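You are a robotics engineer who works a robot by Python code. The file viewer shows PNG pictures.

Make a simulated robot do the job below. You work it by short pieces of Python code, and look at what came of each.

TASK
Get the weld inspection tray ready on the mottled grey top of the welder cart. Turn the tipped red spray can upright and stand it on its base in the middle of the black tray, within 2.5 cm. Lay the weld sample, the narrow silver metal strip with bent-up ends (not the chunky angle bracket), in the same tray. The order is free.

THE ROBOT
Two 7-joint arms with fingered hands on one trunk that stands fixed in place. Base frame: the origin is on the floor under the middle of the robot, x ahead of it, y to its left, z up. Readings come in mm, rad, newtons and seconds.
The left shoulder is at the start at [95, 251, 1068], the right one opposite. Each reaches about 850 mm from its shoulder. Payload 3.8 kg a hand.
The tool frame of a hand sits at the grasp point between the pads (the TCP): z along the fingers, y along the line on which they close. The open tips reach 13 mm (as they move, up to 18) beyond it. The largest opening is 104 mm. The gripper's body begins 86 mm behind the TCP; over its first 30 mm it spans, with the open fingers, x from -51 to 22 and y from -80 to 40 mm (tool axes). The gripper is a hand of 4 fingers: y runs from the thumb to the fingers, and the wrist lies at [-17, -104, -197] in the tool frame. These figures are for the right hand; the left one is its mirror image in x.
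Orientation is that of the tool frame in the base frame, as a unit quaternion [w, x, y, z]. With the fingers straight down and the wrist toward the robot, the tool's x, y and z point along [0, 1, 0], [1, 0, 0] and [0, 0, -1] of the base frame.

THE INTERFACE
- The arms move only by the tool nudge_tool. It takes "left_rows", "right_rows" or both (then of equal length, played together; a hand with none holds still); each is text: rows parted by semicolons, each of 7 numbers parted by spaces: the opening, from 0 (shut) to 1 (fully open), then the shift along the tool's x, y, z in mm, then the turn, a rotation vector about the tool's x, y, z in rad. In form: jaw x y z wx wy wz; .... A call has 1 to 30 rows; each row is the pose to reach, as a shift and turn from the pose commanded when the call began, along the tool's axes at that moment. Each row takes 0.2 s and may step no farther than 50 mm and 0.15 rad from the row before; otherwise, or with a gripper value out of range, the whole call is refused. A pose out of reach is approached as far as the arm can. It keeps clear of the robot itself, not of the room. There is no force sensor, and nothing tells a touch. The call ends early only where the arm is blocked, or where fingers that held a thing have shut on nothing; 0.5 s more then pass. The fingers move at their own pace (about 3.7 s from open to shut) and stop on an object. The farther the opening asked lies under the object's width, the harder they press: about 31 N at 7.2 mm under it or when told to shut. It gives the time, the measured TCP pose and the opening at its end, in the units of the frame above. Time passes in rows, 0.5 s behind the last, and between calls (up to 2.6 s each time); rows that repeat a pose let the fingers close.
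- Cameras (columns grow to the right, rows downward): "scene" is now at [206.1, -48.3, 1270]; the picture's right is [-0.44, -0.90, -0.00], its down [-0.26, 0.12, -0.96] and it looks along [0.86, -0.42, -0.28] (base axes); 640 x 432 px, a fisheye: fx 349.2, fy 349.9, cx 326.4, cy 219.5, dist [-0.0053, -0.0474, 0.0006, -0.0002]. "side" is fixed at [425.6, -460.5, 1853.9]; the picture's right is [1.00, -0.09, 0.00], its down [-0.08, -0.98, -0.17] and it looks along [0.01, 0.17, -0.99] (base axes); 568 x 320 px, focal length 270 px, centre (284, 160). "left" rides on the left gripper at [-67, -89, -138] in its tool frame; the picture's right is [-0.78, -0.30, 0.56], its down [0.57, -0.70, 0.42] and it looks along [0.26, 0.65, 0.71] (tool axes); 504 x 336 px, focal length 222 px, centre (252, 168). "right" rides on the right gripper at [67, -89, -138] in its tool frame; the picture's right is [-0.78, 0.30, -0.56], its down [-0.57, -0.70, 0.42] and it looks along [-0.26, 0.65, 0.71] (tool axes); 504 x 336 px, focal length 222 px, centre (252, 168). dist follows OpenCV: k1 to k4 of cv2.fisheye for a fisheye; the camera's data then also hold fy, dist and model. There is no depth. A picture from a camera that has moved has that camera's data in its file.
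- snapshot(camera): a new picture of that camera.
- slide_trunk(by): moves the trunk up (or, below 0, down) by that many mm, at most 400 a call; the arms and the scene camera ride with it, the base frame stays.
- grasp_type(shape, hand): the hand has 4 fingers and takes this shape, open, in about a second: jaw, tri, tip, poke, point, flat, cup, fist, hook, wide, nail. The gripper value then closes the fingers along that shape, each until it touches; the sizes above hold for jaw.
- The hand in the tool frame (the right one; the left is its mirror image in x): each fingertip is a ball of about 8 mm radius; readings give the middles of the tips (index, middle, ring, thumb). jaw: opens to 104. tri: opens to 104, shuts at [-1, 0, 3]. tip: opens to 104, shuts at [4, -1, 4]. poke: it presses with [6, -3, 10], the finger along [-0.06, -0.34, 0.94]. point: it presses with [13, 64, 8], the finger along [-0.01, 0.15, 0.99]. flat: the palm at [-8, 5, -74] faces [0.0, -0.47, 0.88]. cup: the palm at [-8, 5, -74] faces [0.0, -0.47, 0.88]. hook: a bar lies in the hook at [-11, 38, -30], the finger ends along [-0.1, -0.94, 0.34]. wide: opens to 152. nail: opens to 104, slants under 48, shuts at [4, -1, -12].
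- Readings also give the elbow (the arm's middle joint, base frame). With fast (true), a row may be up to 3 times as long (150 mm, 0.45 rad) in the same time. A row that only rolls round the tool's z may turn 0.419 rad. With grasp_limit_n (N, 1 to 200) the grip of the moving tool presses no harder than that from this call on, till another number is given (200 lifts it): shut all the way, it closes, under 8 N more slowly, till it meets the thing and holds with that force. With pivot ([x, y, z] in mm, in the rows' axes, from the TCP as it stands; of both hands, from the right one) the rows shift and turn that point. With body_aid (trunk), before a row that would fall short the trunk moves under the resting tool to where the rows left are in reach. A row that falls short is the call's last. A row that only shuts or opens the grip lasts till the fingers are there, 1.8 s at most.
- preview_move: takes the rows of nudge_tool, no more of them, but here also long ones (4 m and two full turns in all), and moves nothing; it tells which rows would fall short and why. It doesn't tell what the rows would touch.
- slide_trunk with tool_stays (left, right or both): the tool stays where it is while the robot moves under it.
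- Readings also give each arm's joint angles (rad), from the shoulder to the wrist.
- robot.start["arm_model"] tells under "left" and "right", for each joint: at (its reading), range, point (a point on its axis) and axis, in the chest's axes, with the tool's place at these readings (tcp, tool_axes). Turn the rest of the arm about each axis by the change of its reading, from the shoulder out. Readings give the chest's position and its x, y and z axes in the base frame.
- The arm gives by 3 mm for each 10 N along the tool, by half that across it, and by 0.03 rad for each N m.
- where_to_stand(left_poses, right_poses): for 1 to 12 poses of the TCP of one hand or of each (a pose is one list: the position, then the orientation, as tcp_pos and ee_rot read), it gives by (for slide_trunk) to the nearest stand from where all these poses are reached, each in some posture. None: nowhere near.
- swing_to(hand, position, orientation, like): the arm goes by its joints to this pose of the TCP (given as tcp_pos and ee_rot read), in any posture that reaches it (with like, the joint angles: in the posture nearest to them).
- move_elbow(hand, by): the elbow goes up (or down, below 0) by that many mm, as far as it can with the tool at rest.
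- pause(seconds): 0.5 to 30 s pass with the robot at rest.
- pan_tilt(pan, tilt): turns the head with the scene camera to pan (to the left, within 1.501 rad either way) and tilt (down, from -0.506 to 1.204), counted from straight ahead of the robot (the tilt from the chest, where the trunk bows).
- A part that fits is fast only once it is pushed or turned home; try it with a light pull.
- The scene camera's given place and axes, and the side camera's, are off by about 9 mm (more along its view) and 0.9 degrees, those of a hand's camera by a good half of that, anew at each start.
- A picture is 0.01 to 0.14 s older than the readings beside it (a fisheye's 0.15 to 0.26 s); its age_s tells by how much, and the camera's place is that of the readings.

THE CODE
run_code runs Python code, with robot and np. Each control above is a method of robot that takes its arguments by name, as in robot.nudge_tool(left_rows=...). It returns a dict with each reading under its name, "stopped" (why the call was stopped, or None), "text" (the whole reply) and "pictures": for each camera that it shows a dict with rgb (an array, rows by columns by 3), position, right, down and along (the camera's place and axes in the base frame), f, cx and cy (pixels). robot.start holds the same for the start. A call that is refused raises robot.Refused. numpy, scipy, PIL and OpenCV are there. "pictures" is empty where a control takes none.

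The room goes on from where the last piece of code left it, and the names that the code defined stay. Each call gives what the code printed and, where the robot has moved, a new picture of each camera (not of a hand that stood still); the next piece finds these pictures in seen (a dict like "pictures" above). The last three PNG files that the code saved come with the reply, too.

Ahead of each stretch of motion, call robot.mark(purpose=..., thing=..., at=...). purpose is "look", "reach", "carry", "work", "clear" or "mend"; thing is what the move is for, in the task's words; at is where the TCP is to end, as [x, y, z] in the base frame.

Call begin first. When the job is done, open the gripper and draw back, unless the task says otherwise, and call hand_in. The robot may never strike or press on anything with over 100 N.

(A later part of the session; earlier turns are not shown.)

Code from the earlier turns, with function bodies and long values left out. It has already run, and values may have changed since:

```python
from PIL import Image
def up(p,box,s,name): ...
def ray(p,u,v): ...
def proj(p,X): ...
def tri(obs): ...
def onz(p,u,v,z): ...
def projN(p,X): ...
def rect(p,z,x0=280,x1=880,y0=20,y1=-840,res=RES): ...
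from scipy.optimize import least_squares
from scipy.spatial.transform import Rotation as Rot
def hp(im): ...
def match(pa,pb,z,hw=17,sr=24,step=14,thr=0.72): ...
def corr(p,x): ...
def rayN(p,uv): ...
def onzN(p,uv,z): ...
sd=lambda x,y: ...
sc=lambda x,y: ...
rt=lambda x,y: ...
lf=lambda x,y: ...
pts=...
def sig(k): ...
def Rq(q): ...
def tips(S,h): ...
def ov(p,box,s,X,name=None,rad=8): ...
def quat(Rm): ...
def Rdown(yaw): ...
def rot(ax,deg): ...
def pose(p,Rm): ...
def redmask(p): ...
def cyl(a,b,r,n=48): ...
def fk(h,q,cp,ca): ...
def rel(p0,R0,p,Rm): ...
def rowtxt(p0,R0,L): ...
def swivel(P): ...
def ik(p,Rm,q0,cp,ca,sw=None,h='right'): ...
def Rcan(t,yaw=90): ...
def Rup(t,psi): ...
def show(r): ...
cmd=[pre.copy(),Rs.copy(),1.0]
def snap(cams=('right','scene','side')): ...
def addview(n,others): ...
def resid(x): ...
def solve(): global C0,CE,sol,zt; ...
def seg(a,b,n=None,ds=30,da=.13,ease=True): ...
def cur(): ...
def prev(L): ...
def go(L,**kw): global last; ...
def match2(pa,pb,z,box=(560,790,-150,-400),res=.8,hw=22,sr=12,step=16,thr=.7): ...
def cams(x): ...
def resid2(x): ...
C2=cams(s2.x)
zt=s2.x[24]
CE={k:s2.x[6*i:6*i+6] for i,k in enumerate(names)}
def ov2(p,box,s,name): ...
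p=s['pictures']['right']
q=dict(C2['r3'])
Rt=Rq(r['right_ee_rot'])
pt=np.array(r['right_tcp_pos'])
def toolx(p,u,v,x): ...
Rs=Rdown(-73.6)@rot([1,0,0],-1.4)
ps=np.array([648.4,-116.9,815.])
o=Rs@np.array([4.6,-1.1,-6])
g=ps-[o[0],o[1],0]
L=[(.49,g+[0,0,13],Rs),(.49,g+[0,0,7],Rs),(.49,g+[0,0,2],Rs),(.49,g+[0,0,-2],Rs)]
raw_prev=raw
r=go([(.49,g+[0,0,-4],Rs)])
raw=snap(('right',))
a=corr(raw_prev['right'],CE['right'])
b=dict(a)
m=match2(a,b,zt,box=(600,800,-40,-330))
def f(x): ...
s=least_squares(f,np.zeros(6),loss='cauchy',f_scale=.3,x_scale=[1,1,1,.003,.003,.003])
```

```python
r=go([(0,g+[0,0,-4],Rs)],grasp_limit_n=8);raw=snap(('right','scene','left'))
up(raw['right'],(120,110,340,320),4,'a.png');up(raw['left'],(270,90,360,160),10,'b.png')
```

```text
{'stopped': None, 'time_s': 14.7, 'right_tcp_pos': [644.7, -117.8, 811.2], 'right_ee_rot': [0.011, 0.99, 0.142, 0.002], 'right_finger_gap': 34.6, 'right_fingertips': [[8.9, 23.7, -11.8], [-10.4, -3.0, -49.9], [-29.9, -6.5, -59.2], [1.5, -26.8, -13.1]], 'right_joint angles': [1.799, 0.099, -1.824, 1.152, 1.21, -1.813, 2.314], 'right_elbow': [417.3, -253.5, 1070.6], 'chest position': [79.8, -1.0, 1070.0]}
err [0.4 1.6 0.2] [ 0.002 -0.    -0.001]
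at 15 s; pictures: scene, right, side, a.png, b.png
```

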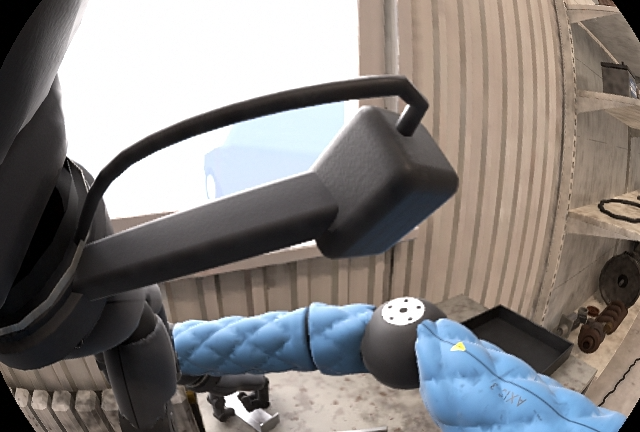

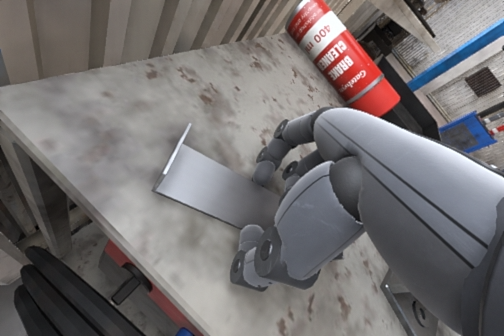

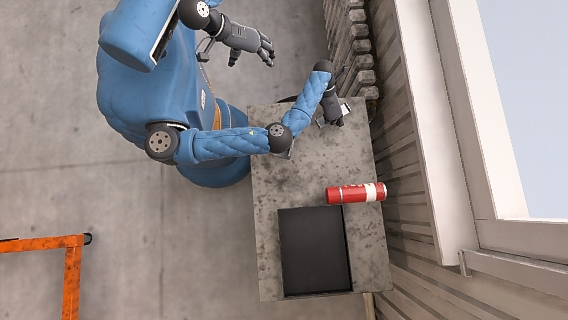

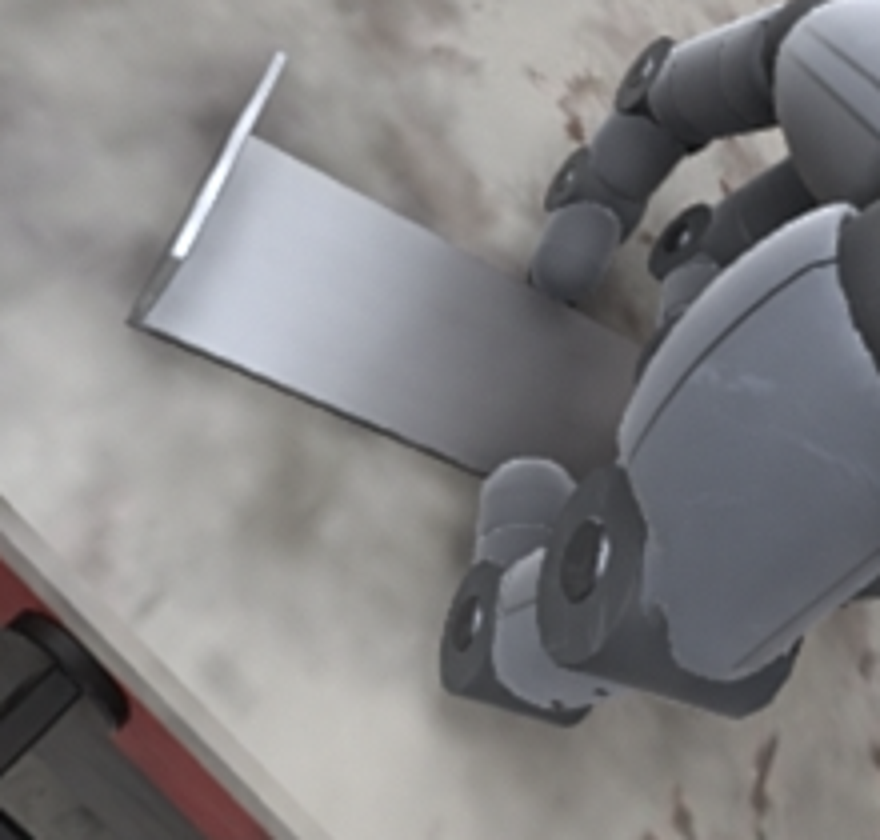

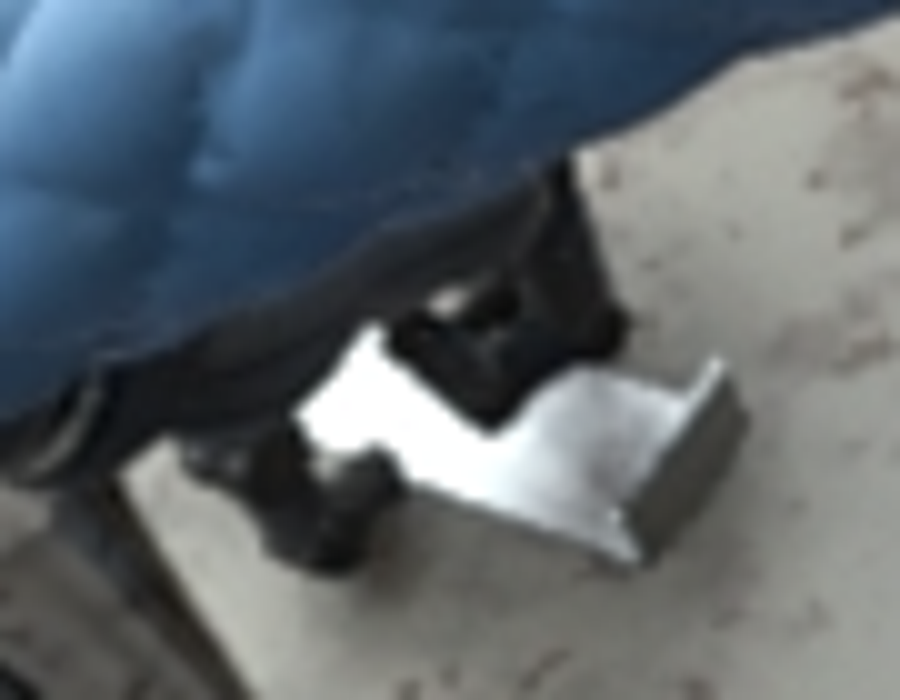

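```python
robot.mark(purpose='carry',thing='weld sample',at=[515,-535,816])
r=go([(0,g+[0,0,z],Rs) for z in (1,8,16,24,32)]);raw=snap(('right','scene','left'))
up(raw['right'],(120,90,340,320),4,'a.png');up(raw['left'],(260,70,370,160),10,'b.png')
```

```text
{'stopped': None, 'time_s': 16.2, 'right_tcp_pos': [644.7, -118.0, 846.4], 'right_ee_rot': [0.011, 0.99, 0.142, 0.001], 'right_finger_gap': 32.7, 'right_fingertips': [[8.9, 22.3, -10.9], [-11.0, -3.0, -56.7], [-29.7, -5.4, -64.3], [-0.1, -25.8, -12.5]], 'right_joint angles': [1.85, 0.108, -1.787, 1.166, 1.227, -1.866, 2.288], 'right_elbow': [419.7, -260.2, 1085.6], 'chest position': [80.1, -1.1, 1070.0]}
err [ 0.4  1.4 -0.6] [ 0.002  0.002 -0.001]
at 16 s; pictures: scene, right, side, a.png, b.png
```

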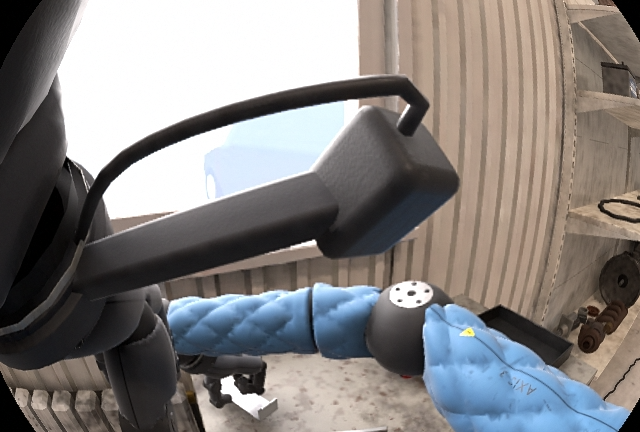

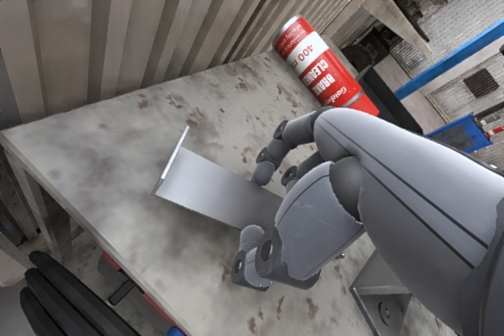

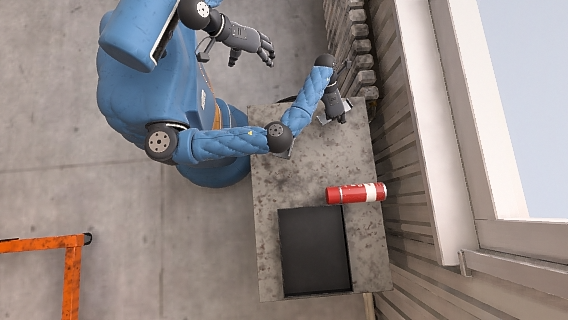

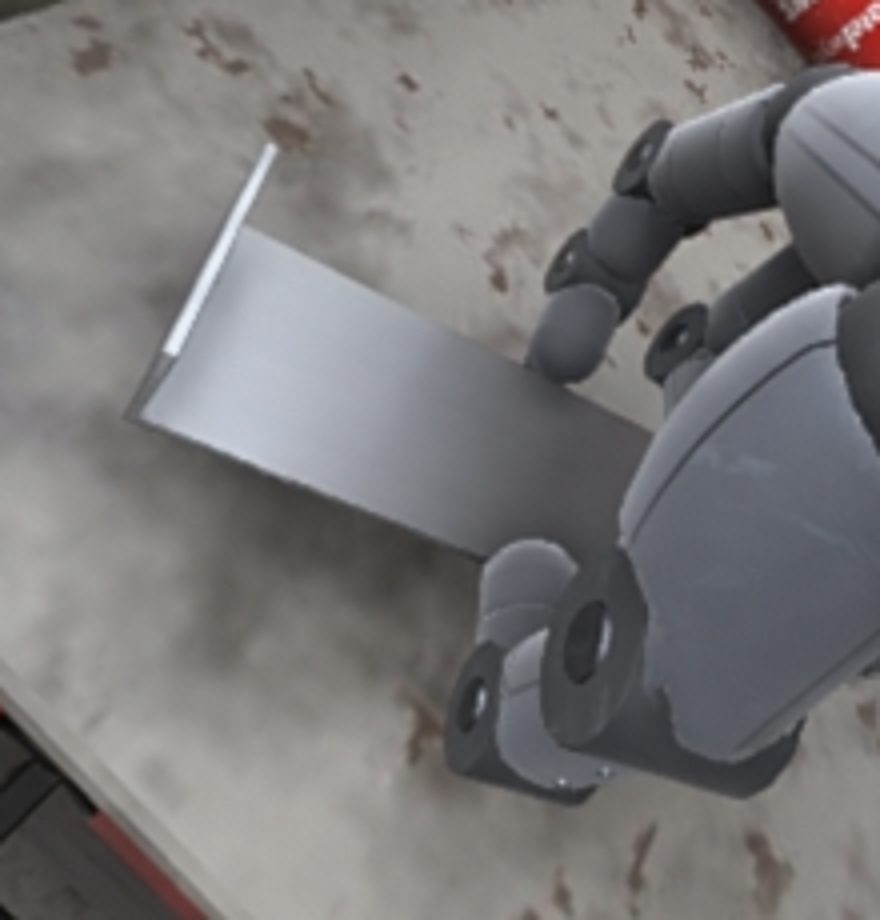

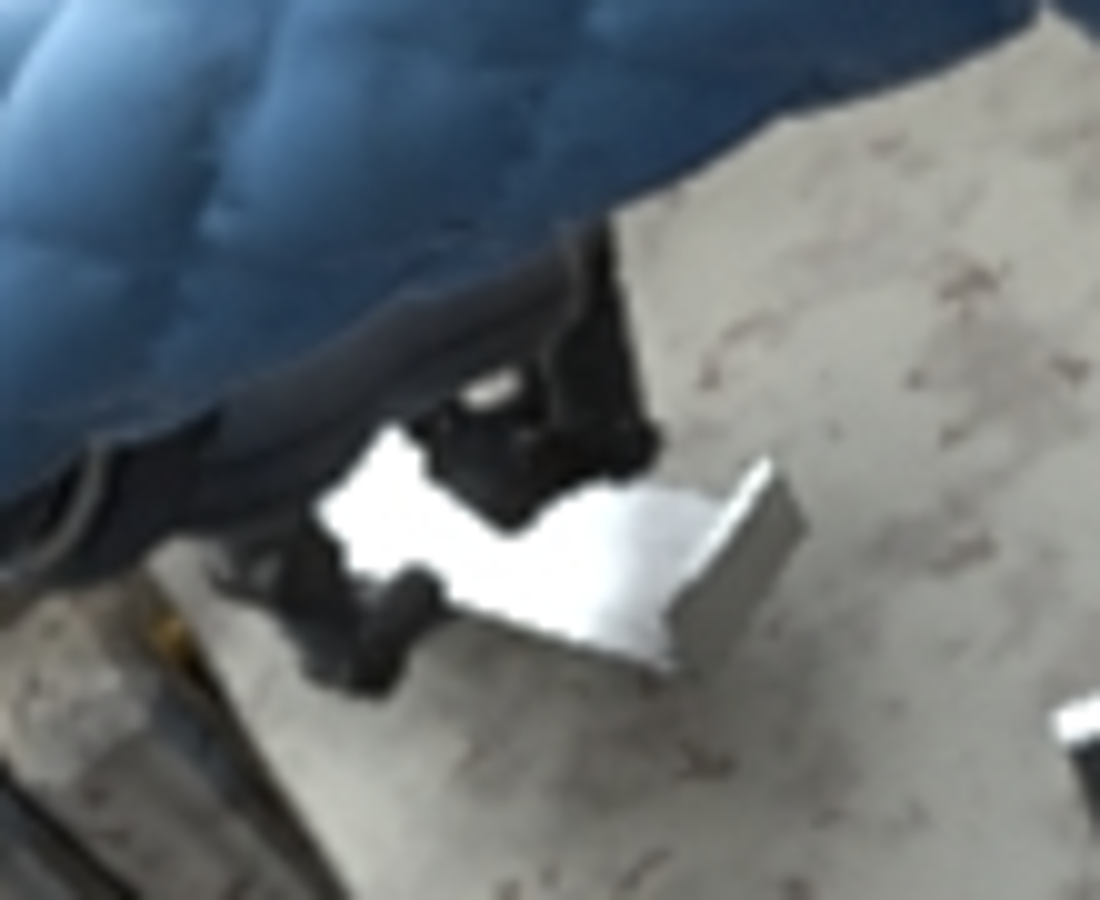

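```python
for k,o in list(pts.items())[:5]+[('floor far-right',[sd(600,1047),sc(953,140)]),('floor far-left',[sd(553,628),rt(692,392)]),('cap',pts['cap centre'])]:
    X,e=tri([(C2[c],u,v) for c,u,v in o]);print(k,X.round(1),e)
from scipy.interpolate import CubicSpline, PchipInterpolator
from scipy.spatial.transform import Slerp
def bez(P,n,ease=.6):
    P=np.array(P,float);t=np.linspace(0,1,400);Q=np.repeat(P[None],400,0)
    while Q.shape[1]>1: Q=Q[:,:-1]*(1-t)[:,None,None]+Q[:,1:]*t[:,None,None]
    Q=Q[:,0];d=np.r_[0,np.cumsum(np.linalg.norm(np.diff(Q,axis=0),axis=1))];s=np.arange(1,n+1)/n;s=(1-ease)*s+ease*(3*s*s-2*s**3)
    return np.stack([np.interp(s*d[-1],d,Q[:,i]) for i in range(3)],1),s
def slerp(Ra,Rb,s): return Ra@Rot.from_rotvec(Rot.from_matrix(Ra.T@Rb).as_rotvec()*s).as_matrix()
Rp=rot([0,0,1],-25)@Rs;o=Rp@np.array([4.6,-1.6,-6]);gp=np.array([519,-537,815.])-[o[0],o[1],0]
Q,s=bez([cmd[0],cmd[0]+[0,0,110],[600,-300,945],gp+[0,40,130],gp+[0,0,150],gp+[0,0,52]],24)
L=[(0,p,slerp(Rs,Rp,min(1,k*1.1))) for p,k in zip(Q,s)];print(Q.round())
if prev(L+[(0,gp,Rp)]):
    r=go(L);raw=snap(('right','scene','side'));up(raw['right'],(60,40,400,336),3,'a.png');up(raw['scene'],(340,250,600,432),4,'b.png')
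```

```text
tray top near-left [ 401.5 -461.8  853.8] [array([ 0.1, -0. ]), array([-0.1, -0.3]), array([-0.4,  0.4])]
tray top far-left [ 633.9 -465.2  858.3] [array([-0.2, -0.3]), array([-0.4,  0.4]), array([1. , 0.2])]
tray top far-right [ 635.8 -759.9  855.3] [array([ 0.4, -0.3]), array([0.6, 0.1])]
tray top near-right [ 400.2 -761.5  852.7] [array([ 0.1, -0.1]), array([0.1, 0. ])]
tray bot near-left [ 399.6 -462.8  815.9] [array([-0.2, -0.3]), array([-0.2,  0.4])]
floor far-right [ 635.2 -763.8  817.9] [array([ 0.1, -0.1]), array([0.2, 0.1])]
floor far-left [ 636.7 -470.5  820.9] [array([-0. ,  0.6]), array([-0.7, -0.7])]
cap [ 585.  -428.2  850.1] [array([0.2, 0.1]), array([ 0.7, -0.2]), array([-0.2, -0.5]), array([-0.2,  0.8])]
[[ 644. -120.  857.]
 [ 643. -123.  870.]
 [ 641. -131.  885.]
 [ 638. -143.  898.]
 [ 633. -160.  909.]
 [ 627. -180.  918.]
 [ 621. -202.  925.]
 [ 613. -226.  931.]
 [ 605. -252.  935.]
 [ 597. -278.  939.]
 [ 588. -304.  941.]
 [ 579. -332.  943.]
 [ 570. -359.  944.]
 [ 561. -385.  945.]
 [ 552. -412.  945.]
 [ 544. -437.  944.]
 [ 536. -462.  942.]
 [ 529. -485.  939.]
 [ 522. -506.  932.]
 [ 517. -523.  922.]
 [ 515. -533.  906.]
 [ 514. -537.  891.]
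 [ 514. -538.  877.]
 [ 514. -538.  867.]]
every row is in reach
right fingertips at the last pose, as now bent (base frame): [[520.0, -562.0, 827.0], [504.0, -532.0, 872.0], [486.0, -527.0, 879.0], [518.0, -512.0, 827.0]]
{'stopped': None, 'time_s': 21.9, 'right_tcp_pos': [514.0, -538.8, 866.5], 'right_ee_rot': [0.012, 0.997, -0.075, 0.0], 'right_finger_gap': 32.7, 'right_fingertips': [[8.9, 22.3, -10.9], [-11.5, -1.6, -57.2], [-29.9, -4.0, -64.3], [1.2, -25.2, -13.4]], 'right_joint angles': [2.295, 1.15, -2.26, 1.723, 1.208, -1.745, 2.22], 'right_elbow': [235.9, -536.5, 1127.9], 'chest position': [79.7, -2.0, 1070.7]}
err [-0.2 -0.8 -0.5] [ 0.    -0.002 -0.   ]
at 22 s; pictures: scene, right, side, a.png, b.png
```

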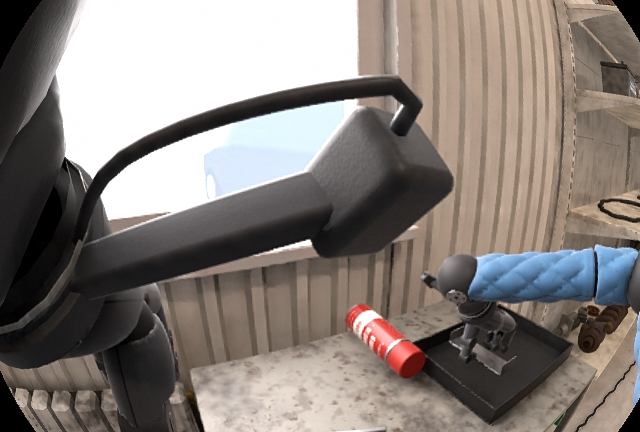

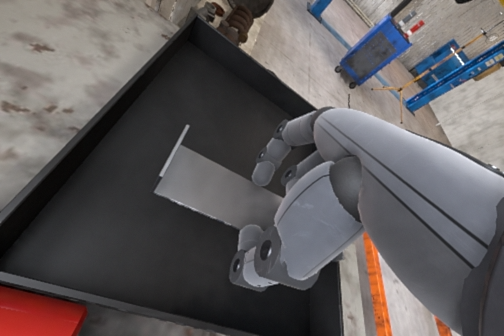

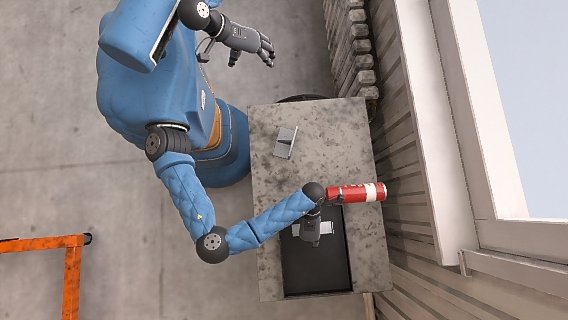

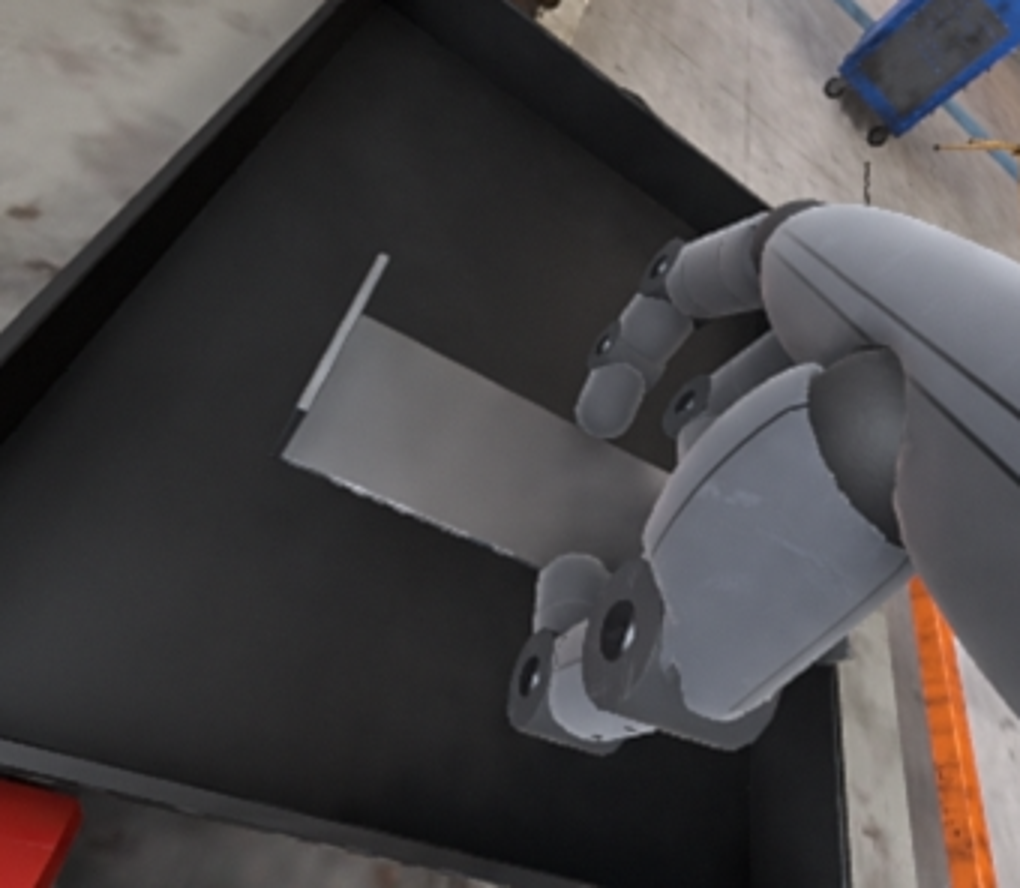

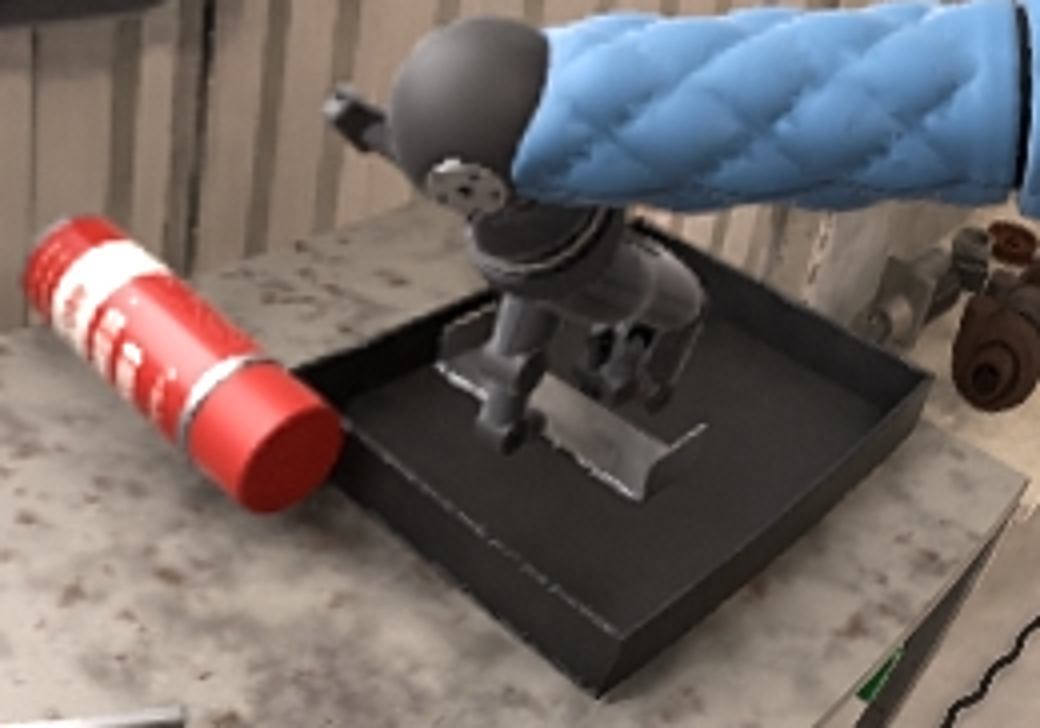

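```python
pc=corr(raw['right'],CE['right']);view_tray=pc
print('rim',[onz(pc,60+u/3,40+v/3,855).round(1) for u,v in [(0,768),(400,855),(836,668),(848,880),(0,335),(325,0),(510,0),(770,208)]])
print('floor',[onz(pc,60+u/3,40+v/3,818).round(1) for u,v in [(0,738),(400,832),(750,800),(0,440),(385,5),(690,225)]])
L=[(0,gp+[0,0,z],Rp) for z in (42,29,18,10,5,2,0)]
r=go(L);raw0=raw;raw=snap(('right','scene','side'));up(raw['right'],(60,40,400,336),3,'a.png')
```

```text
rim [array([ 599.7, -462. ,  855. ]), array([ 532.7, -462.7,  855. ]), array([ 402.3, -536.1,  855. ]), array([ 403.5, -479.6,  855. ]), array([ 639.8, -526. ,  855. ]), array([ 639.6, -679.7,  855. ]), array([ 589.1, -761. ,  855. ]), array([ 429.6, -758.5,  855. ])]
floor [array([ 604.6, -467.1,  818. ]), array([ 519.3, -467.8,  818. ]), array([ 402.8, -498.7,  818. ]), array([ 637.7, -519.9,  818. ]), array([ 633.5, -759.5,  818. ]), array([ 451.5, -761.2,  818. ])]
{'stopped': None, 'time_s': 23.6, 'right_tcp_pos': [515.6, -535.6, 816.7], 'right_ee_rot': [0.012, 0.997, -0.075, -0.001], 'right_finger_gap': 32.8, 'right_fingertips': [[8.9, 22.3, -10.9], [-11.5, -1.6, -57.2], [-29.9, -4.0, -64.3], [1.2, -25.2, -13.4]], 'right_joint angles': [2.133, 1.14, -2.215, 1.7, 1.159, -1.67, 2.279], 'right_elbow': [245.9, -533.7, 1105.5], 'chest position': [79.5, -1.9, 1071.0]}
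err [1.4 2.4 1.7] [ 0.  0. -0.]
at 24 s; pictures: scene, right, side, a.png
```

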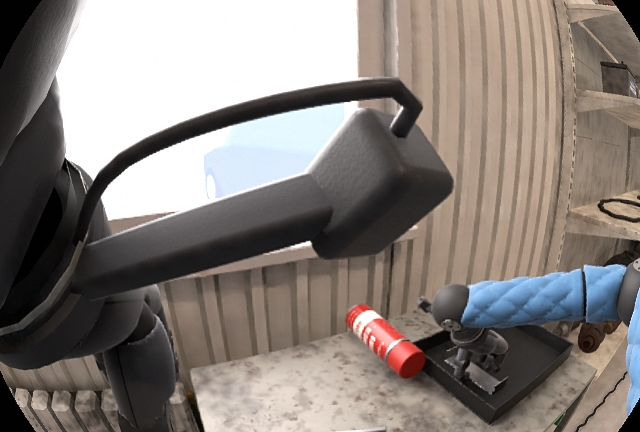

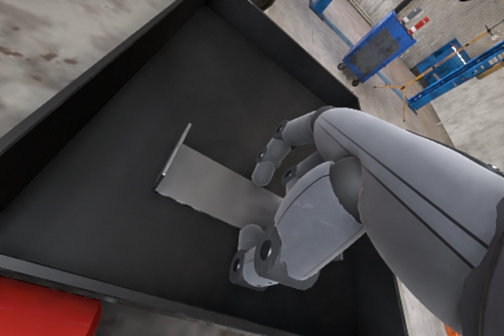

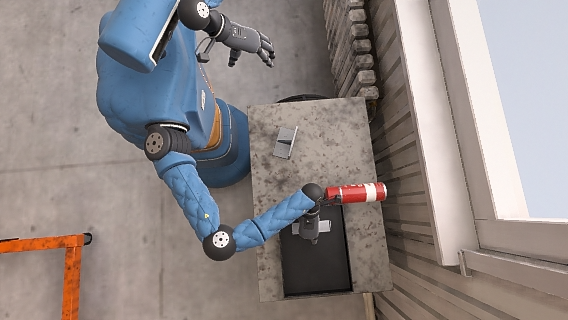

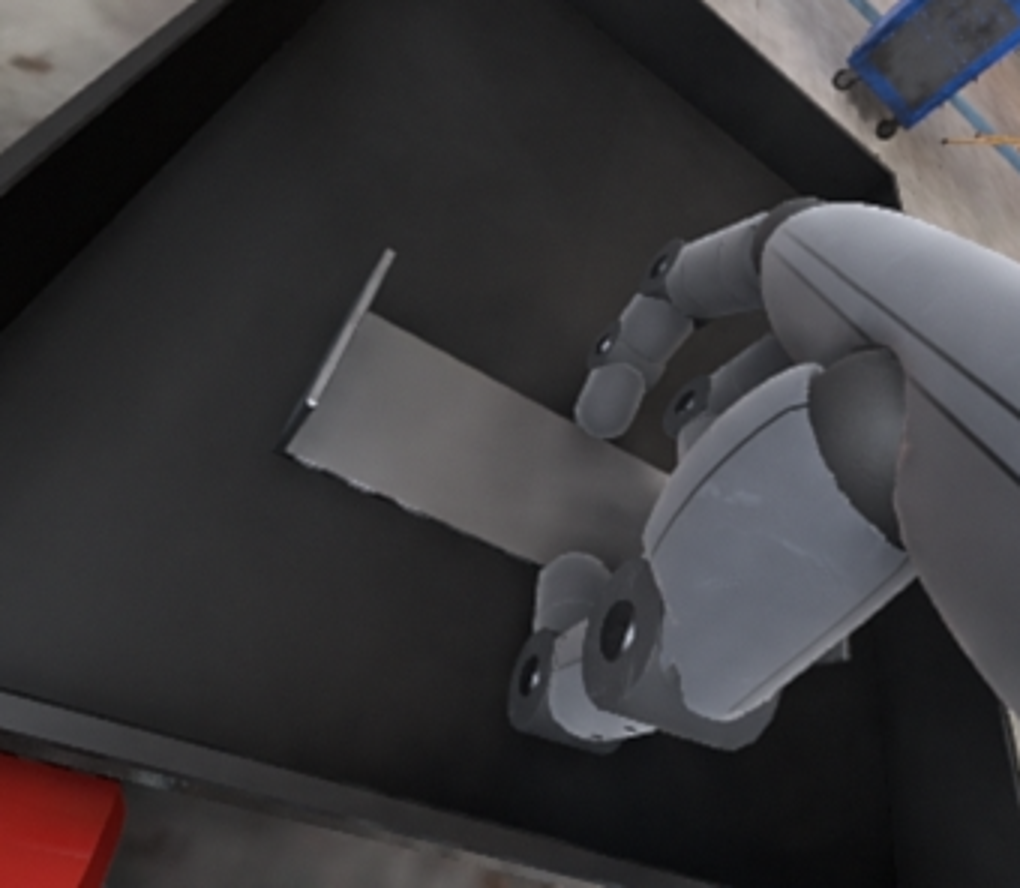

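```python
robot.mark(purpose='clear',thing='weld sample',at=[520,-535,915])
L=[(.45,gp+[0,0,1],Rp),(.45,gp+[0,0,2],Rp),(.45,gp+[0,0,3],Rp),(.45,gp+[0,0,4],Rp),(.45,gp+[0,0,12],Rp),(.45,gp+[0,0,30],Rp),(.45,gp+[1,0,55],Rp),(.55,gp+[3,1,80],rot([0,0,1],5)@Rp),(.65,gp+[6,3,100],rot([0,0,1],12)@Rp)]
r=go(L);raw=snap(('right','scene','side'));up(raw['scene'],(340,250,600,432),4,'b.png')
t=28
Rc=Rcan(t);gc=np.array([690,-428,843.])
chain=[(1,[560,-510,950],Rdown(-20)),(1,[600,-470,955],Rcan(10,45)),(1,gc-Rc[:,2]*110,Rc),(1,gc,Rc),(1,gc+[-40,0,100],Rc)]
for psi in (45,60,75,90):
    Ru=Rup(t,psi)
    print(psi);prev(chain+[(1,[590,-500,1000],slerp(Rc,Ru,.5)),(1,[519,-612,1000],Ru),(1,[519,-612,922],Ru)])
```

```text
{'stopped': None, 'time_s': 25.8, 'right_tcp_pos': [519.9, -537.7, 915.0], 'right_ee_rot': [0.012, 0.999, 0.03, -0.001], 'right_finger_gap': 66.1, 'right_fingertips': [[10.5, 40.1, 1.2], [-10.7, -3.1, -46.7], [-29.9, -7.1, -55.1], [0.5, -42.0, 0.0]], 'right_joint angles': [2.351, 1.211, -2.155, 1.773, 1.138, -1.775, 1.965], 'right_elbow': [219.3, -544.8, 1126.7], 'chest position': [79.7, -1.9, 1070.4]}
err [-0.3 -2.7  0. ] [0.    0.003 0.001]
45
every row is in reach
right fingertips at the last pose, as now bent (base frame): [[552.0, -636.0, 931.0], [484.0, -642.0, 934.0], [470.0, -651.0, 921.0], [489.0, -582.0, 922.0]]
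60
every row is in reach
right fingertips at the last pose, as now bent (base frame): [[557.0, -627.0, 931.0], [493.0, -650.0, 934.0], [482.0, -662.0, 921.0], [483.0, -591.0, 922.0]]
75
every row is in reach
right fingertips at the last pose, as now bent (base frame): [[559.0, -617.0, 931.0], [504.0, -656.0, 934.0], [496.0, -670.0, 921.0], [478.0, -601.0, 922.0]]
90
right hand would fall short: row 7, 8 (row 7: the arm is stretched; short by 18.0 mm and 0.122 rad; the last pose is in reach with the trunk moved by -50.0 mm; with body_aid the robot looks for a place from which the rows are in reach)
right fingertips at the last pose, as now bent (base frame): [[559.0, -606.0, 931.0], [516.0, -658.0, 934.0], [512.0, -674.0, 921.0], [477.0, -612.0, 922.0]]
at 26 s; pictures: scene, right, side, b.png
```

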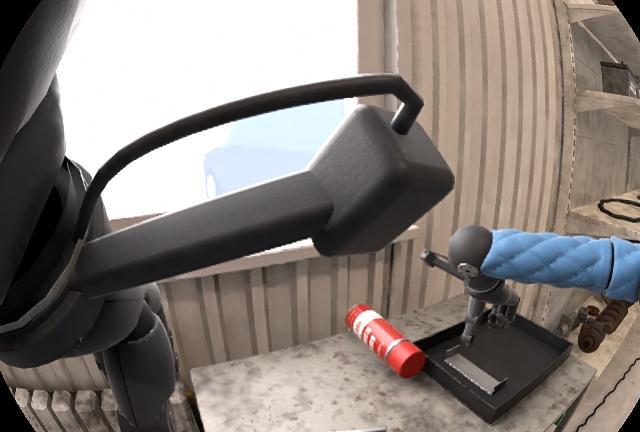

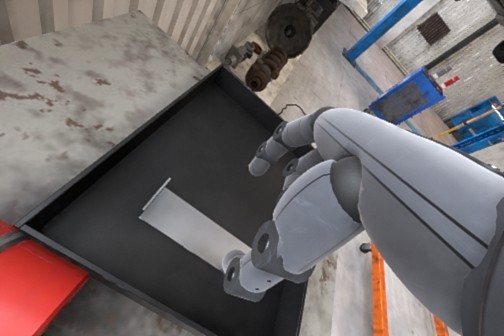

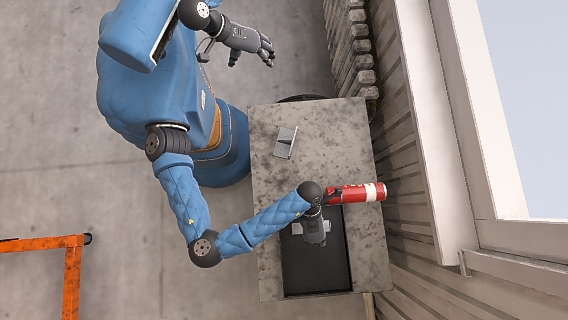

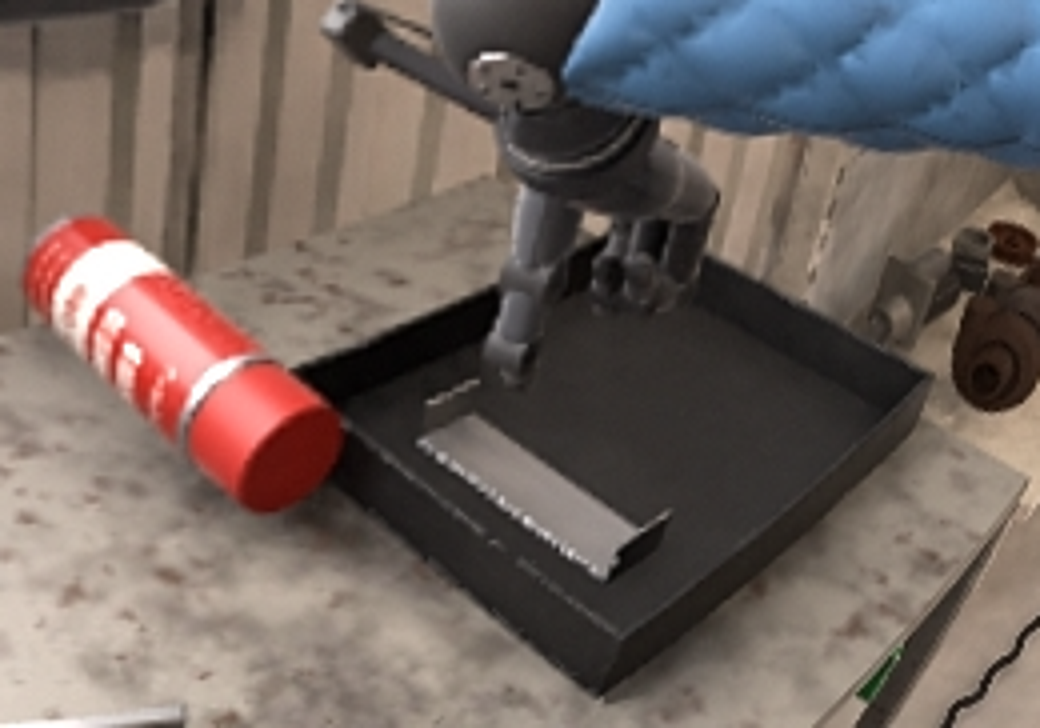

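```python
robot.mark(purpose='reach',thing='red spray can',at=[690,-428,841])
r=robot.grasp_type(shape='jaw',hand='right');show(r);cmd[2]=1.
pre=gc+[-30,0,85]
n=25
Q,s=bez([cmd[0],cmd[0]+[15,15,35],[590,-450,965],pre+[-25,0,35],pre],n,.3)
Ra=cmd[1].copy();R_ = Rdown(-86.6).T@Ra
L=[(1,p,Rcan(t*k,-86.6+176.6*k)@slerp(R_,np.eye(3),k)) for p,k in zip(Q,s)]
def chk(L):
    A=[cur()]+L
    print('max step',max(np.linalg.norm(np.array(a[1])-b[1]) for a,b in zip(A,A[1:])),max(Rot.from_matrix(a[2].T@b[2]).magnitude() for a,b in zip(A,A[1:])),max(np.linalg.norm(rel(cmd[0],cmd[1],*a[1:])[3:]-rel(cmd[0],cmd[1],*b[1:])[3:]) for a,b in zip(A,A[1:])))
chk(L)
Ru=Rup(t,65)
if prev(L+[(1,gc,Rc),(1,gc+[-40,0,100],Rc),(1,[590,-500,1000],slerp(Rc,Ru,.5)),(1,[519,-612,1000],Ru),(1,[519,-612,922],Ru)]):
    r=go(L,grasp_limit_n=200);raw=snap(('right','scene','side','left'))
    Pn={k:corr(p,CE[k]) for k,p in raw.items()}
    X=cyl([585.5,-428.2,848],[795,-427.5,848],32.5)
    ov(Pn['right'],(60,60,400,336),3,X,'a.png',rad=.3);ov(Pn['scene'],(320,220,520,400),5,X,'b.png',rad=.3)
```

```text
{'stopped': None, 'time_s': 26.7, 'right_tcp_pos': [519.8, -537.8, 914.6], 'right_ee_rot': [0.012, 0.999, 0.03, -0.001], 'right_finger_gap': 91.2, 'right_fingertips': [[12.1, 59.0, 2.6], [-11.2, 52.4, 4.2], [-33.6, 49.8, 0.8], [0.3, -60.0, 0.9]], 'right_joint angles': [2.351, 1.211, -2.155, 1.773, 1.14, -1.775, 1.969], 'right_elbow': [219.3, -544.8, 1126.7], 'chest position': [79.7, -2.0, 1070.4]}
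max step 9.173473384016189 0.14334993459771042 0.14362745378379974
every row is in reach
right fingertips at the last pose, as now bent (base frame): [[576.0, -630.0, 931.0], [565.0, -636.0, 910.0], [558.0, -646.0, 891.0], [465.0, -586.0, 922.0]]
{'stopped': None, 'time_s': 32.2, 'right_tcp_pos': [659.7, -427.0, 928.5], 'right_ee_rot': [0.241, 0.0, 0.97, -0.001], 'right_finger_gap': 103.6, 'right_fingertips': [[12.1, 59.0, 2.6], [-11.3, 59.3, 3.5], [-34.3, 59.5, -0.4], [0.3, -60.0, 0.9]], 'right_joint angles': [2.063, 1.033, -1.904, 1.103, 2.431, -1.148, -1.85], 'right_elbow': [277.8, -513.3, 1111.4], 'chest position': [78.9, -1.1, 1069.9]}
err [-0.3  1.   0.5] [-0.002  0.002 -0.   ]
at 32 s; pictures: scene, right, side, a.png, b.png
```

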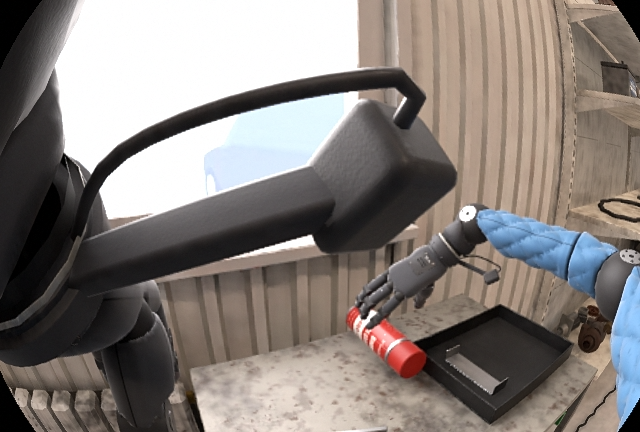

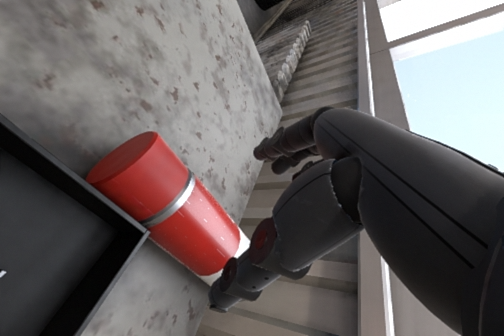

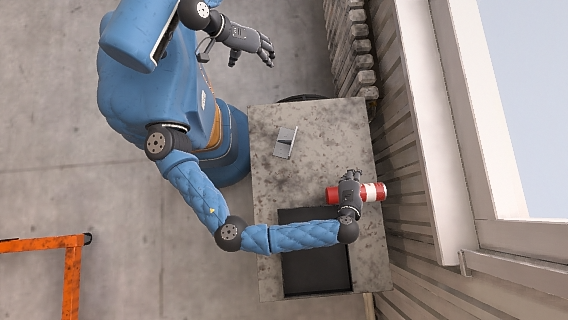

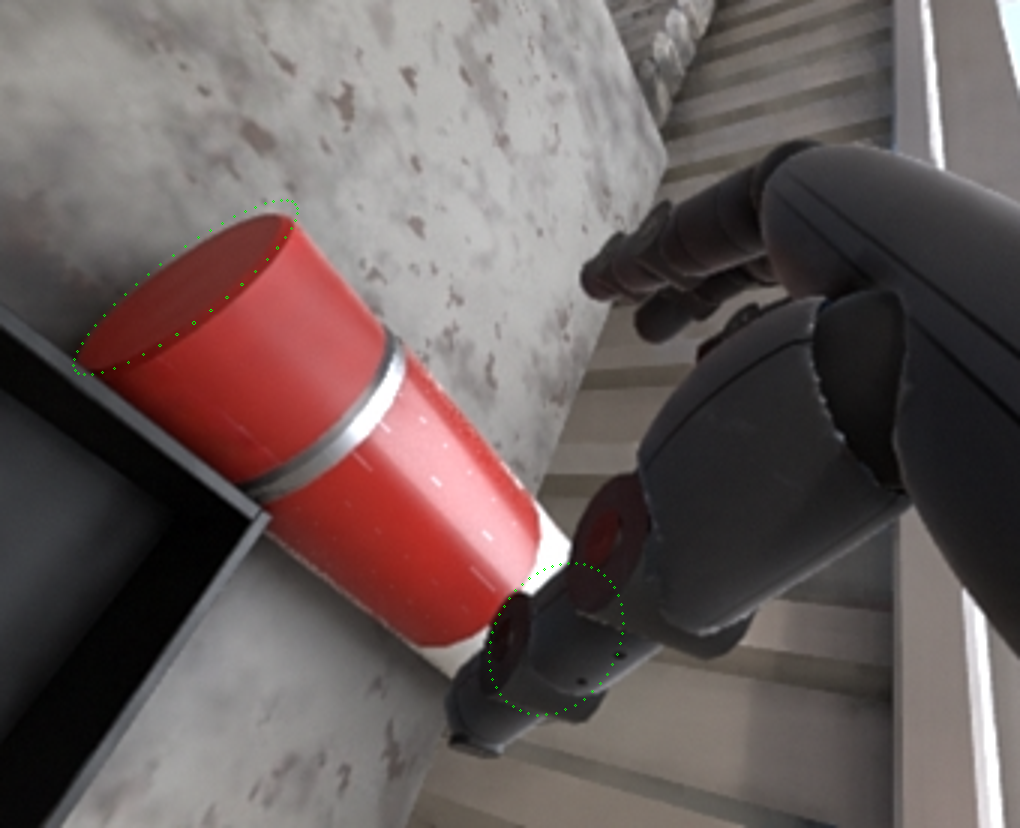

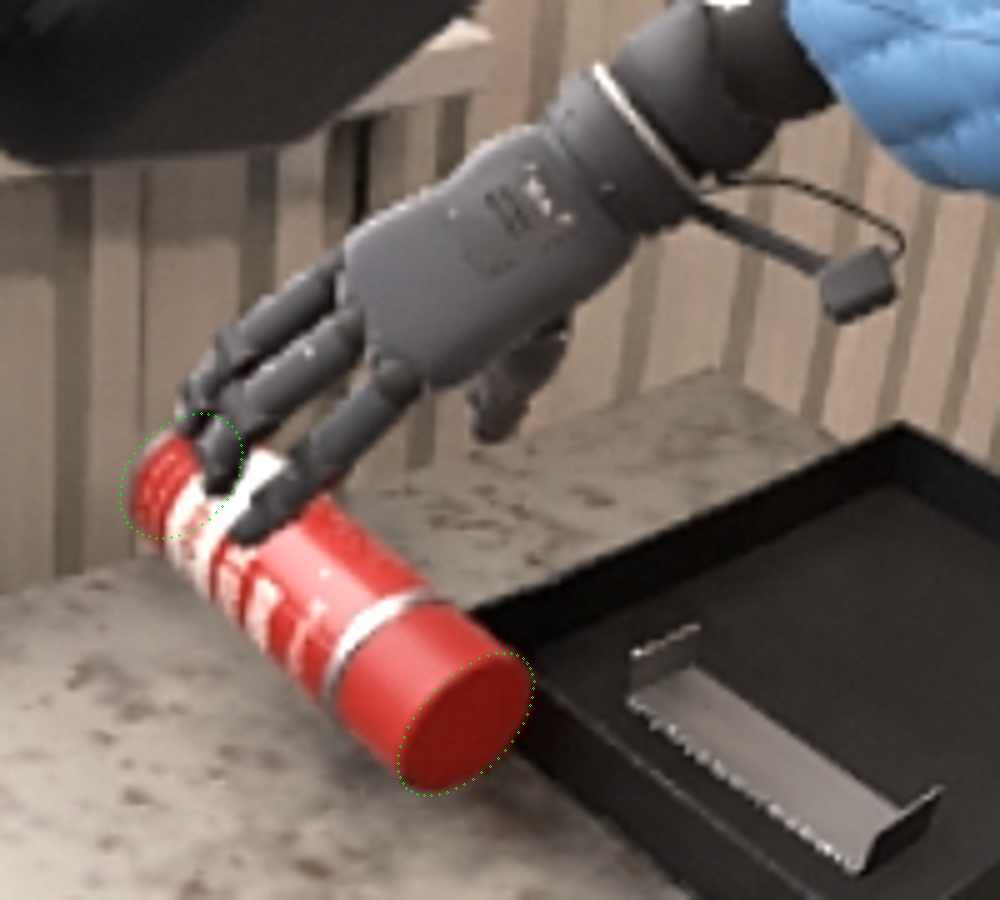

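```python
gc=np.array([690,-427.8,844.])
Q,s=bez([cmd[0],gc+[-8,0,45],gc],7)
L=[(1-.15*k,p,Rc) for p,k in zip(Q,s)]
r=go(L);raw=snap(('right','scene'))
Pn={k:corr(p,CE[k]) for k,p in raw.items()}
print(tips(r,'right').round(1))
ov(Pn['right'],(60,0,400,336),3,X,'a.png',rad=.3);ov(Pn['scene'],(320,220,520,400),5,X,'b.png',rad=.3)
```

```text
{'stopped': None, 'time_s': 34.1, 'right_tcp_pos': [691.6, -429.2, 844.4], 'right_ee_rot': [0.24, 0.0, 0.971, 0.0], 'right_finger_gap': 88.7, 'right_fingertips': [[10.7, 51.1, 3.9], [-10.4, 52.1, 4.8], [-34.2, 52.5, 0.1], [0.6, -53.4, 2.8]], 'right_joint angles': [1.813, 0.913, -1.813, 0.883, 2.487, -1.107, -2.026], 'right_elbow': [312.9, -488.8, 1067.3], 'chest position': [79.1, -1.1, 1069.8]}
err [ 1.6 -1.4  0.4] [-0.     0.004  0.   ]
[[ 683.9 -378.1  836. ]
 [ 703.  -377.1  845. ]
 [ 721.9 -376.7  860.2]
 [ 692.4 -482.6  841.6]]
at 34 s; pictures: scene, right, side, a.png, b.png
```

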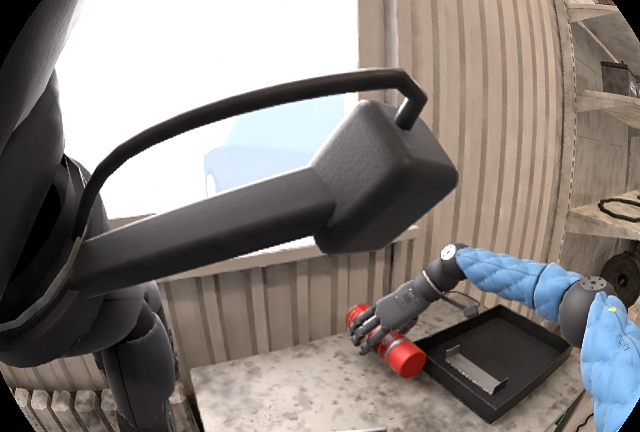

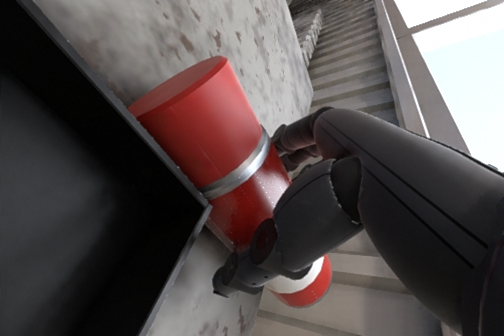

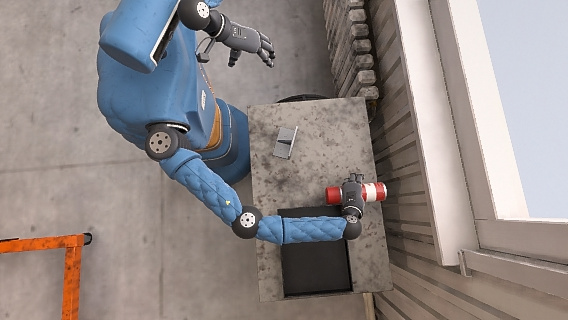

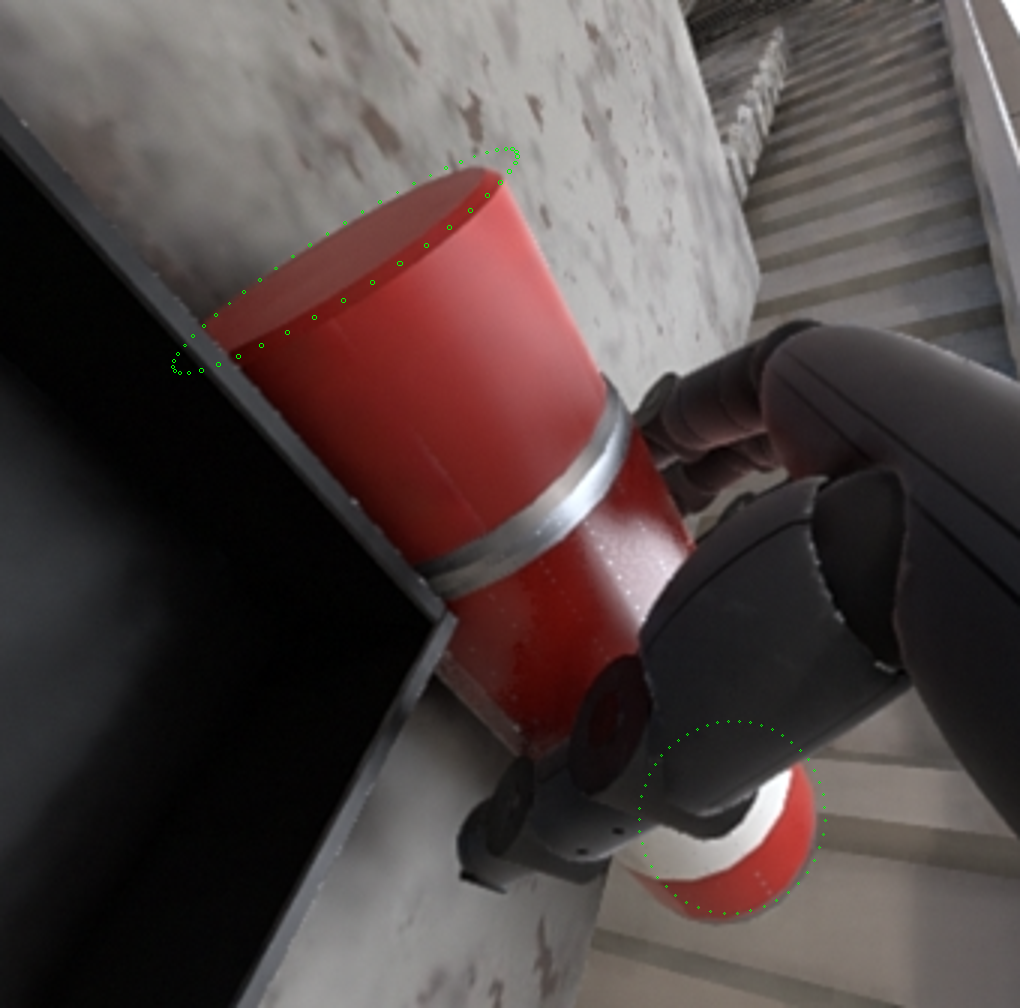

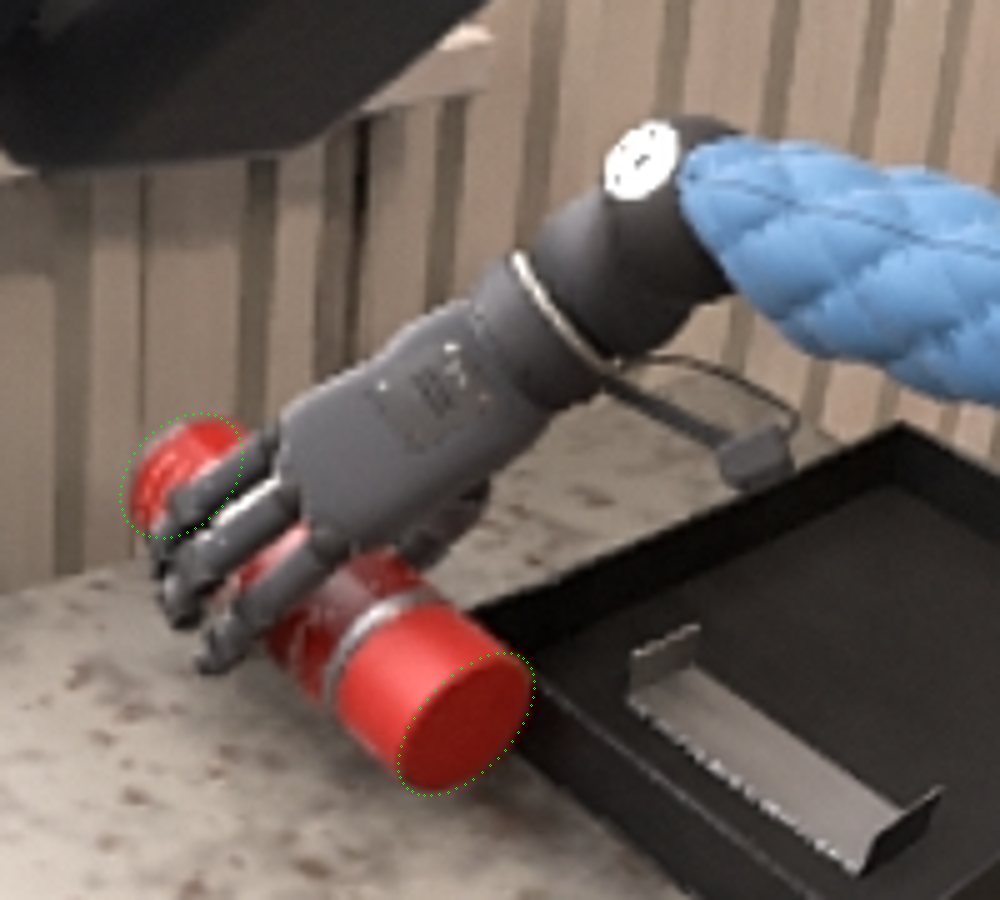

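```python
raw_pre=raw;r_pre=r
r=go([(0,gc+[0,1,0],Rc)]);raw=snap(('right','scene'))
Pn={k:corr(p,CE[k]) for k,p in raw.items()}
print(tips(r,'right').round(1))
ov(Pn['right'],(60,0,400,336),3,X,'a.png',rad=.3);ov(Pn['scene'],(320,220,520,400),5,X,'b.png',rad=.3)
```

```text
{'stopped': None, 'time_s': 36.8, 'right_tcp_pos': [690.1, -424.4, 844.3], 'right_ee_rot': [0.242, 0.001, 0.97, -0.001], 'right_finger_gap': 50.6, 'right_fingertips': [[10.4, 33.0, 4.1], [-11.0, 34.1, 3.8], [-32.5, 32.5, -0.4], [-0.1, -39.3, 2.4]], 'right_joint angles': [1.817, 0.918, -1.815, 0.899, 2.482, -1.096, -2.016], 'right_elbow': [314.9, -491.5, 1071.7], 'chest position': [79.4, -1.2, 1069.8]}
err [0.1 2.4 0.3] [-0.001 -0.    -0.002]
[[ 682.9 -391.4  835.7]
 [ 701.7 -390.3  846.1]
 [ 718.7 -391.9  859.9]
 [ 691.2 -463.7  842.3]]
at 37 s; pictures: scene, right, side, a.png, b.png
```

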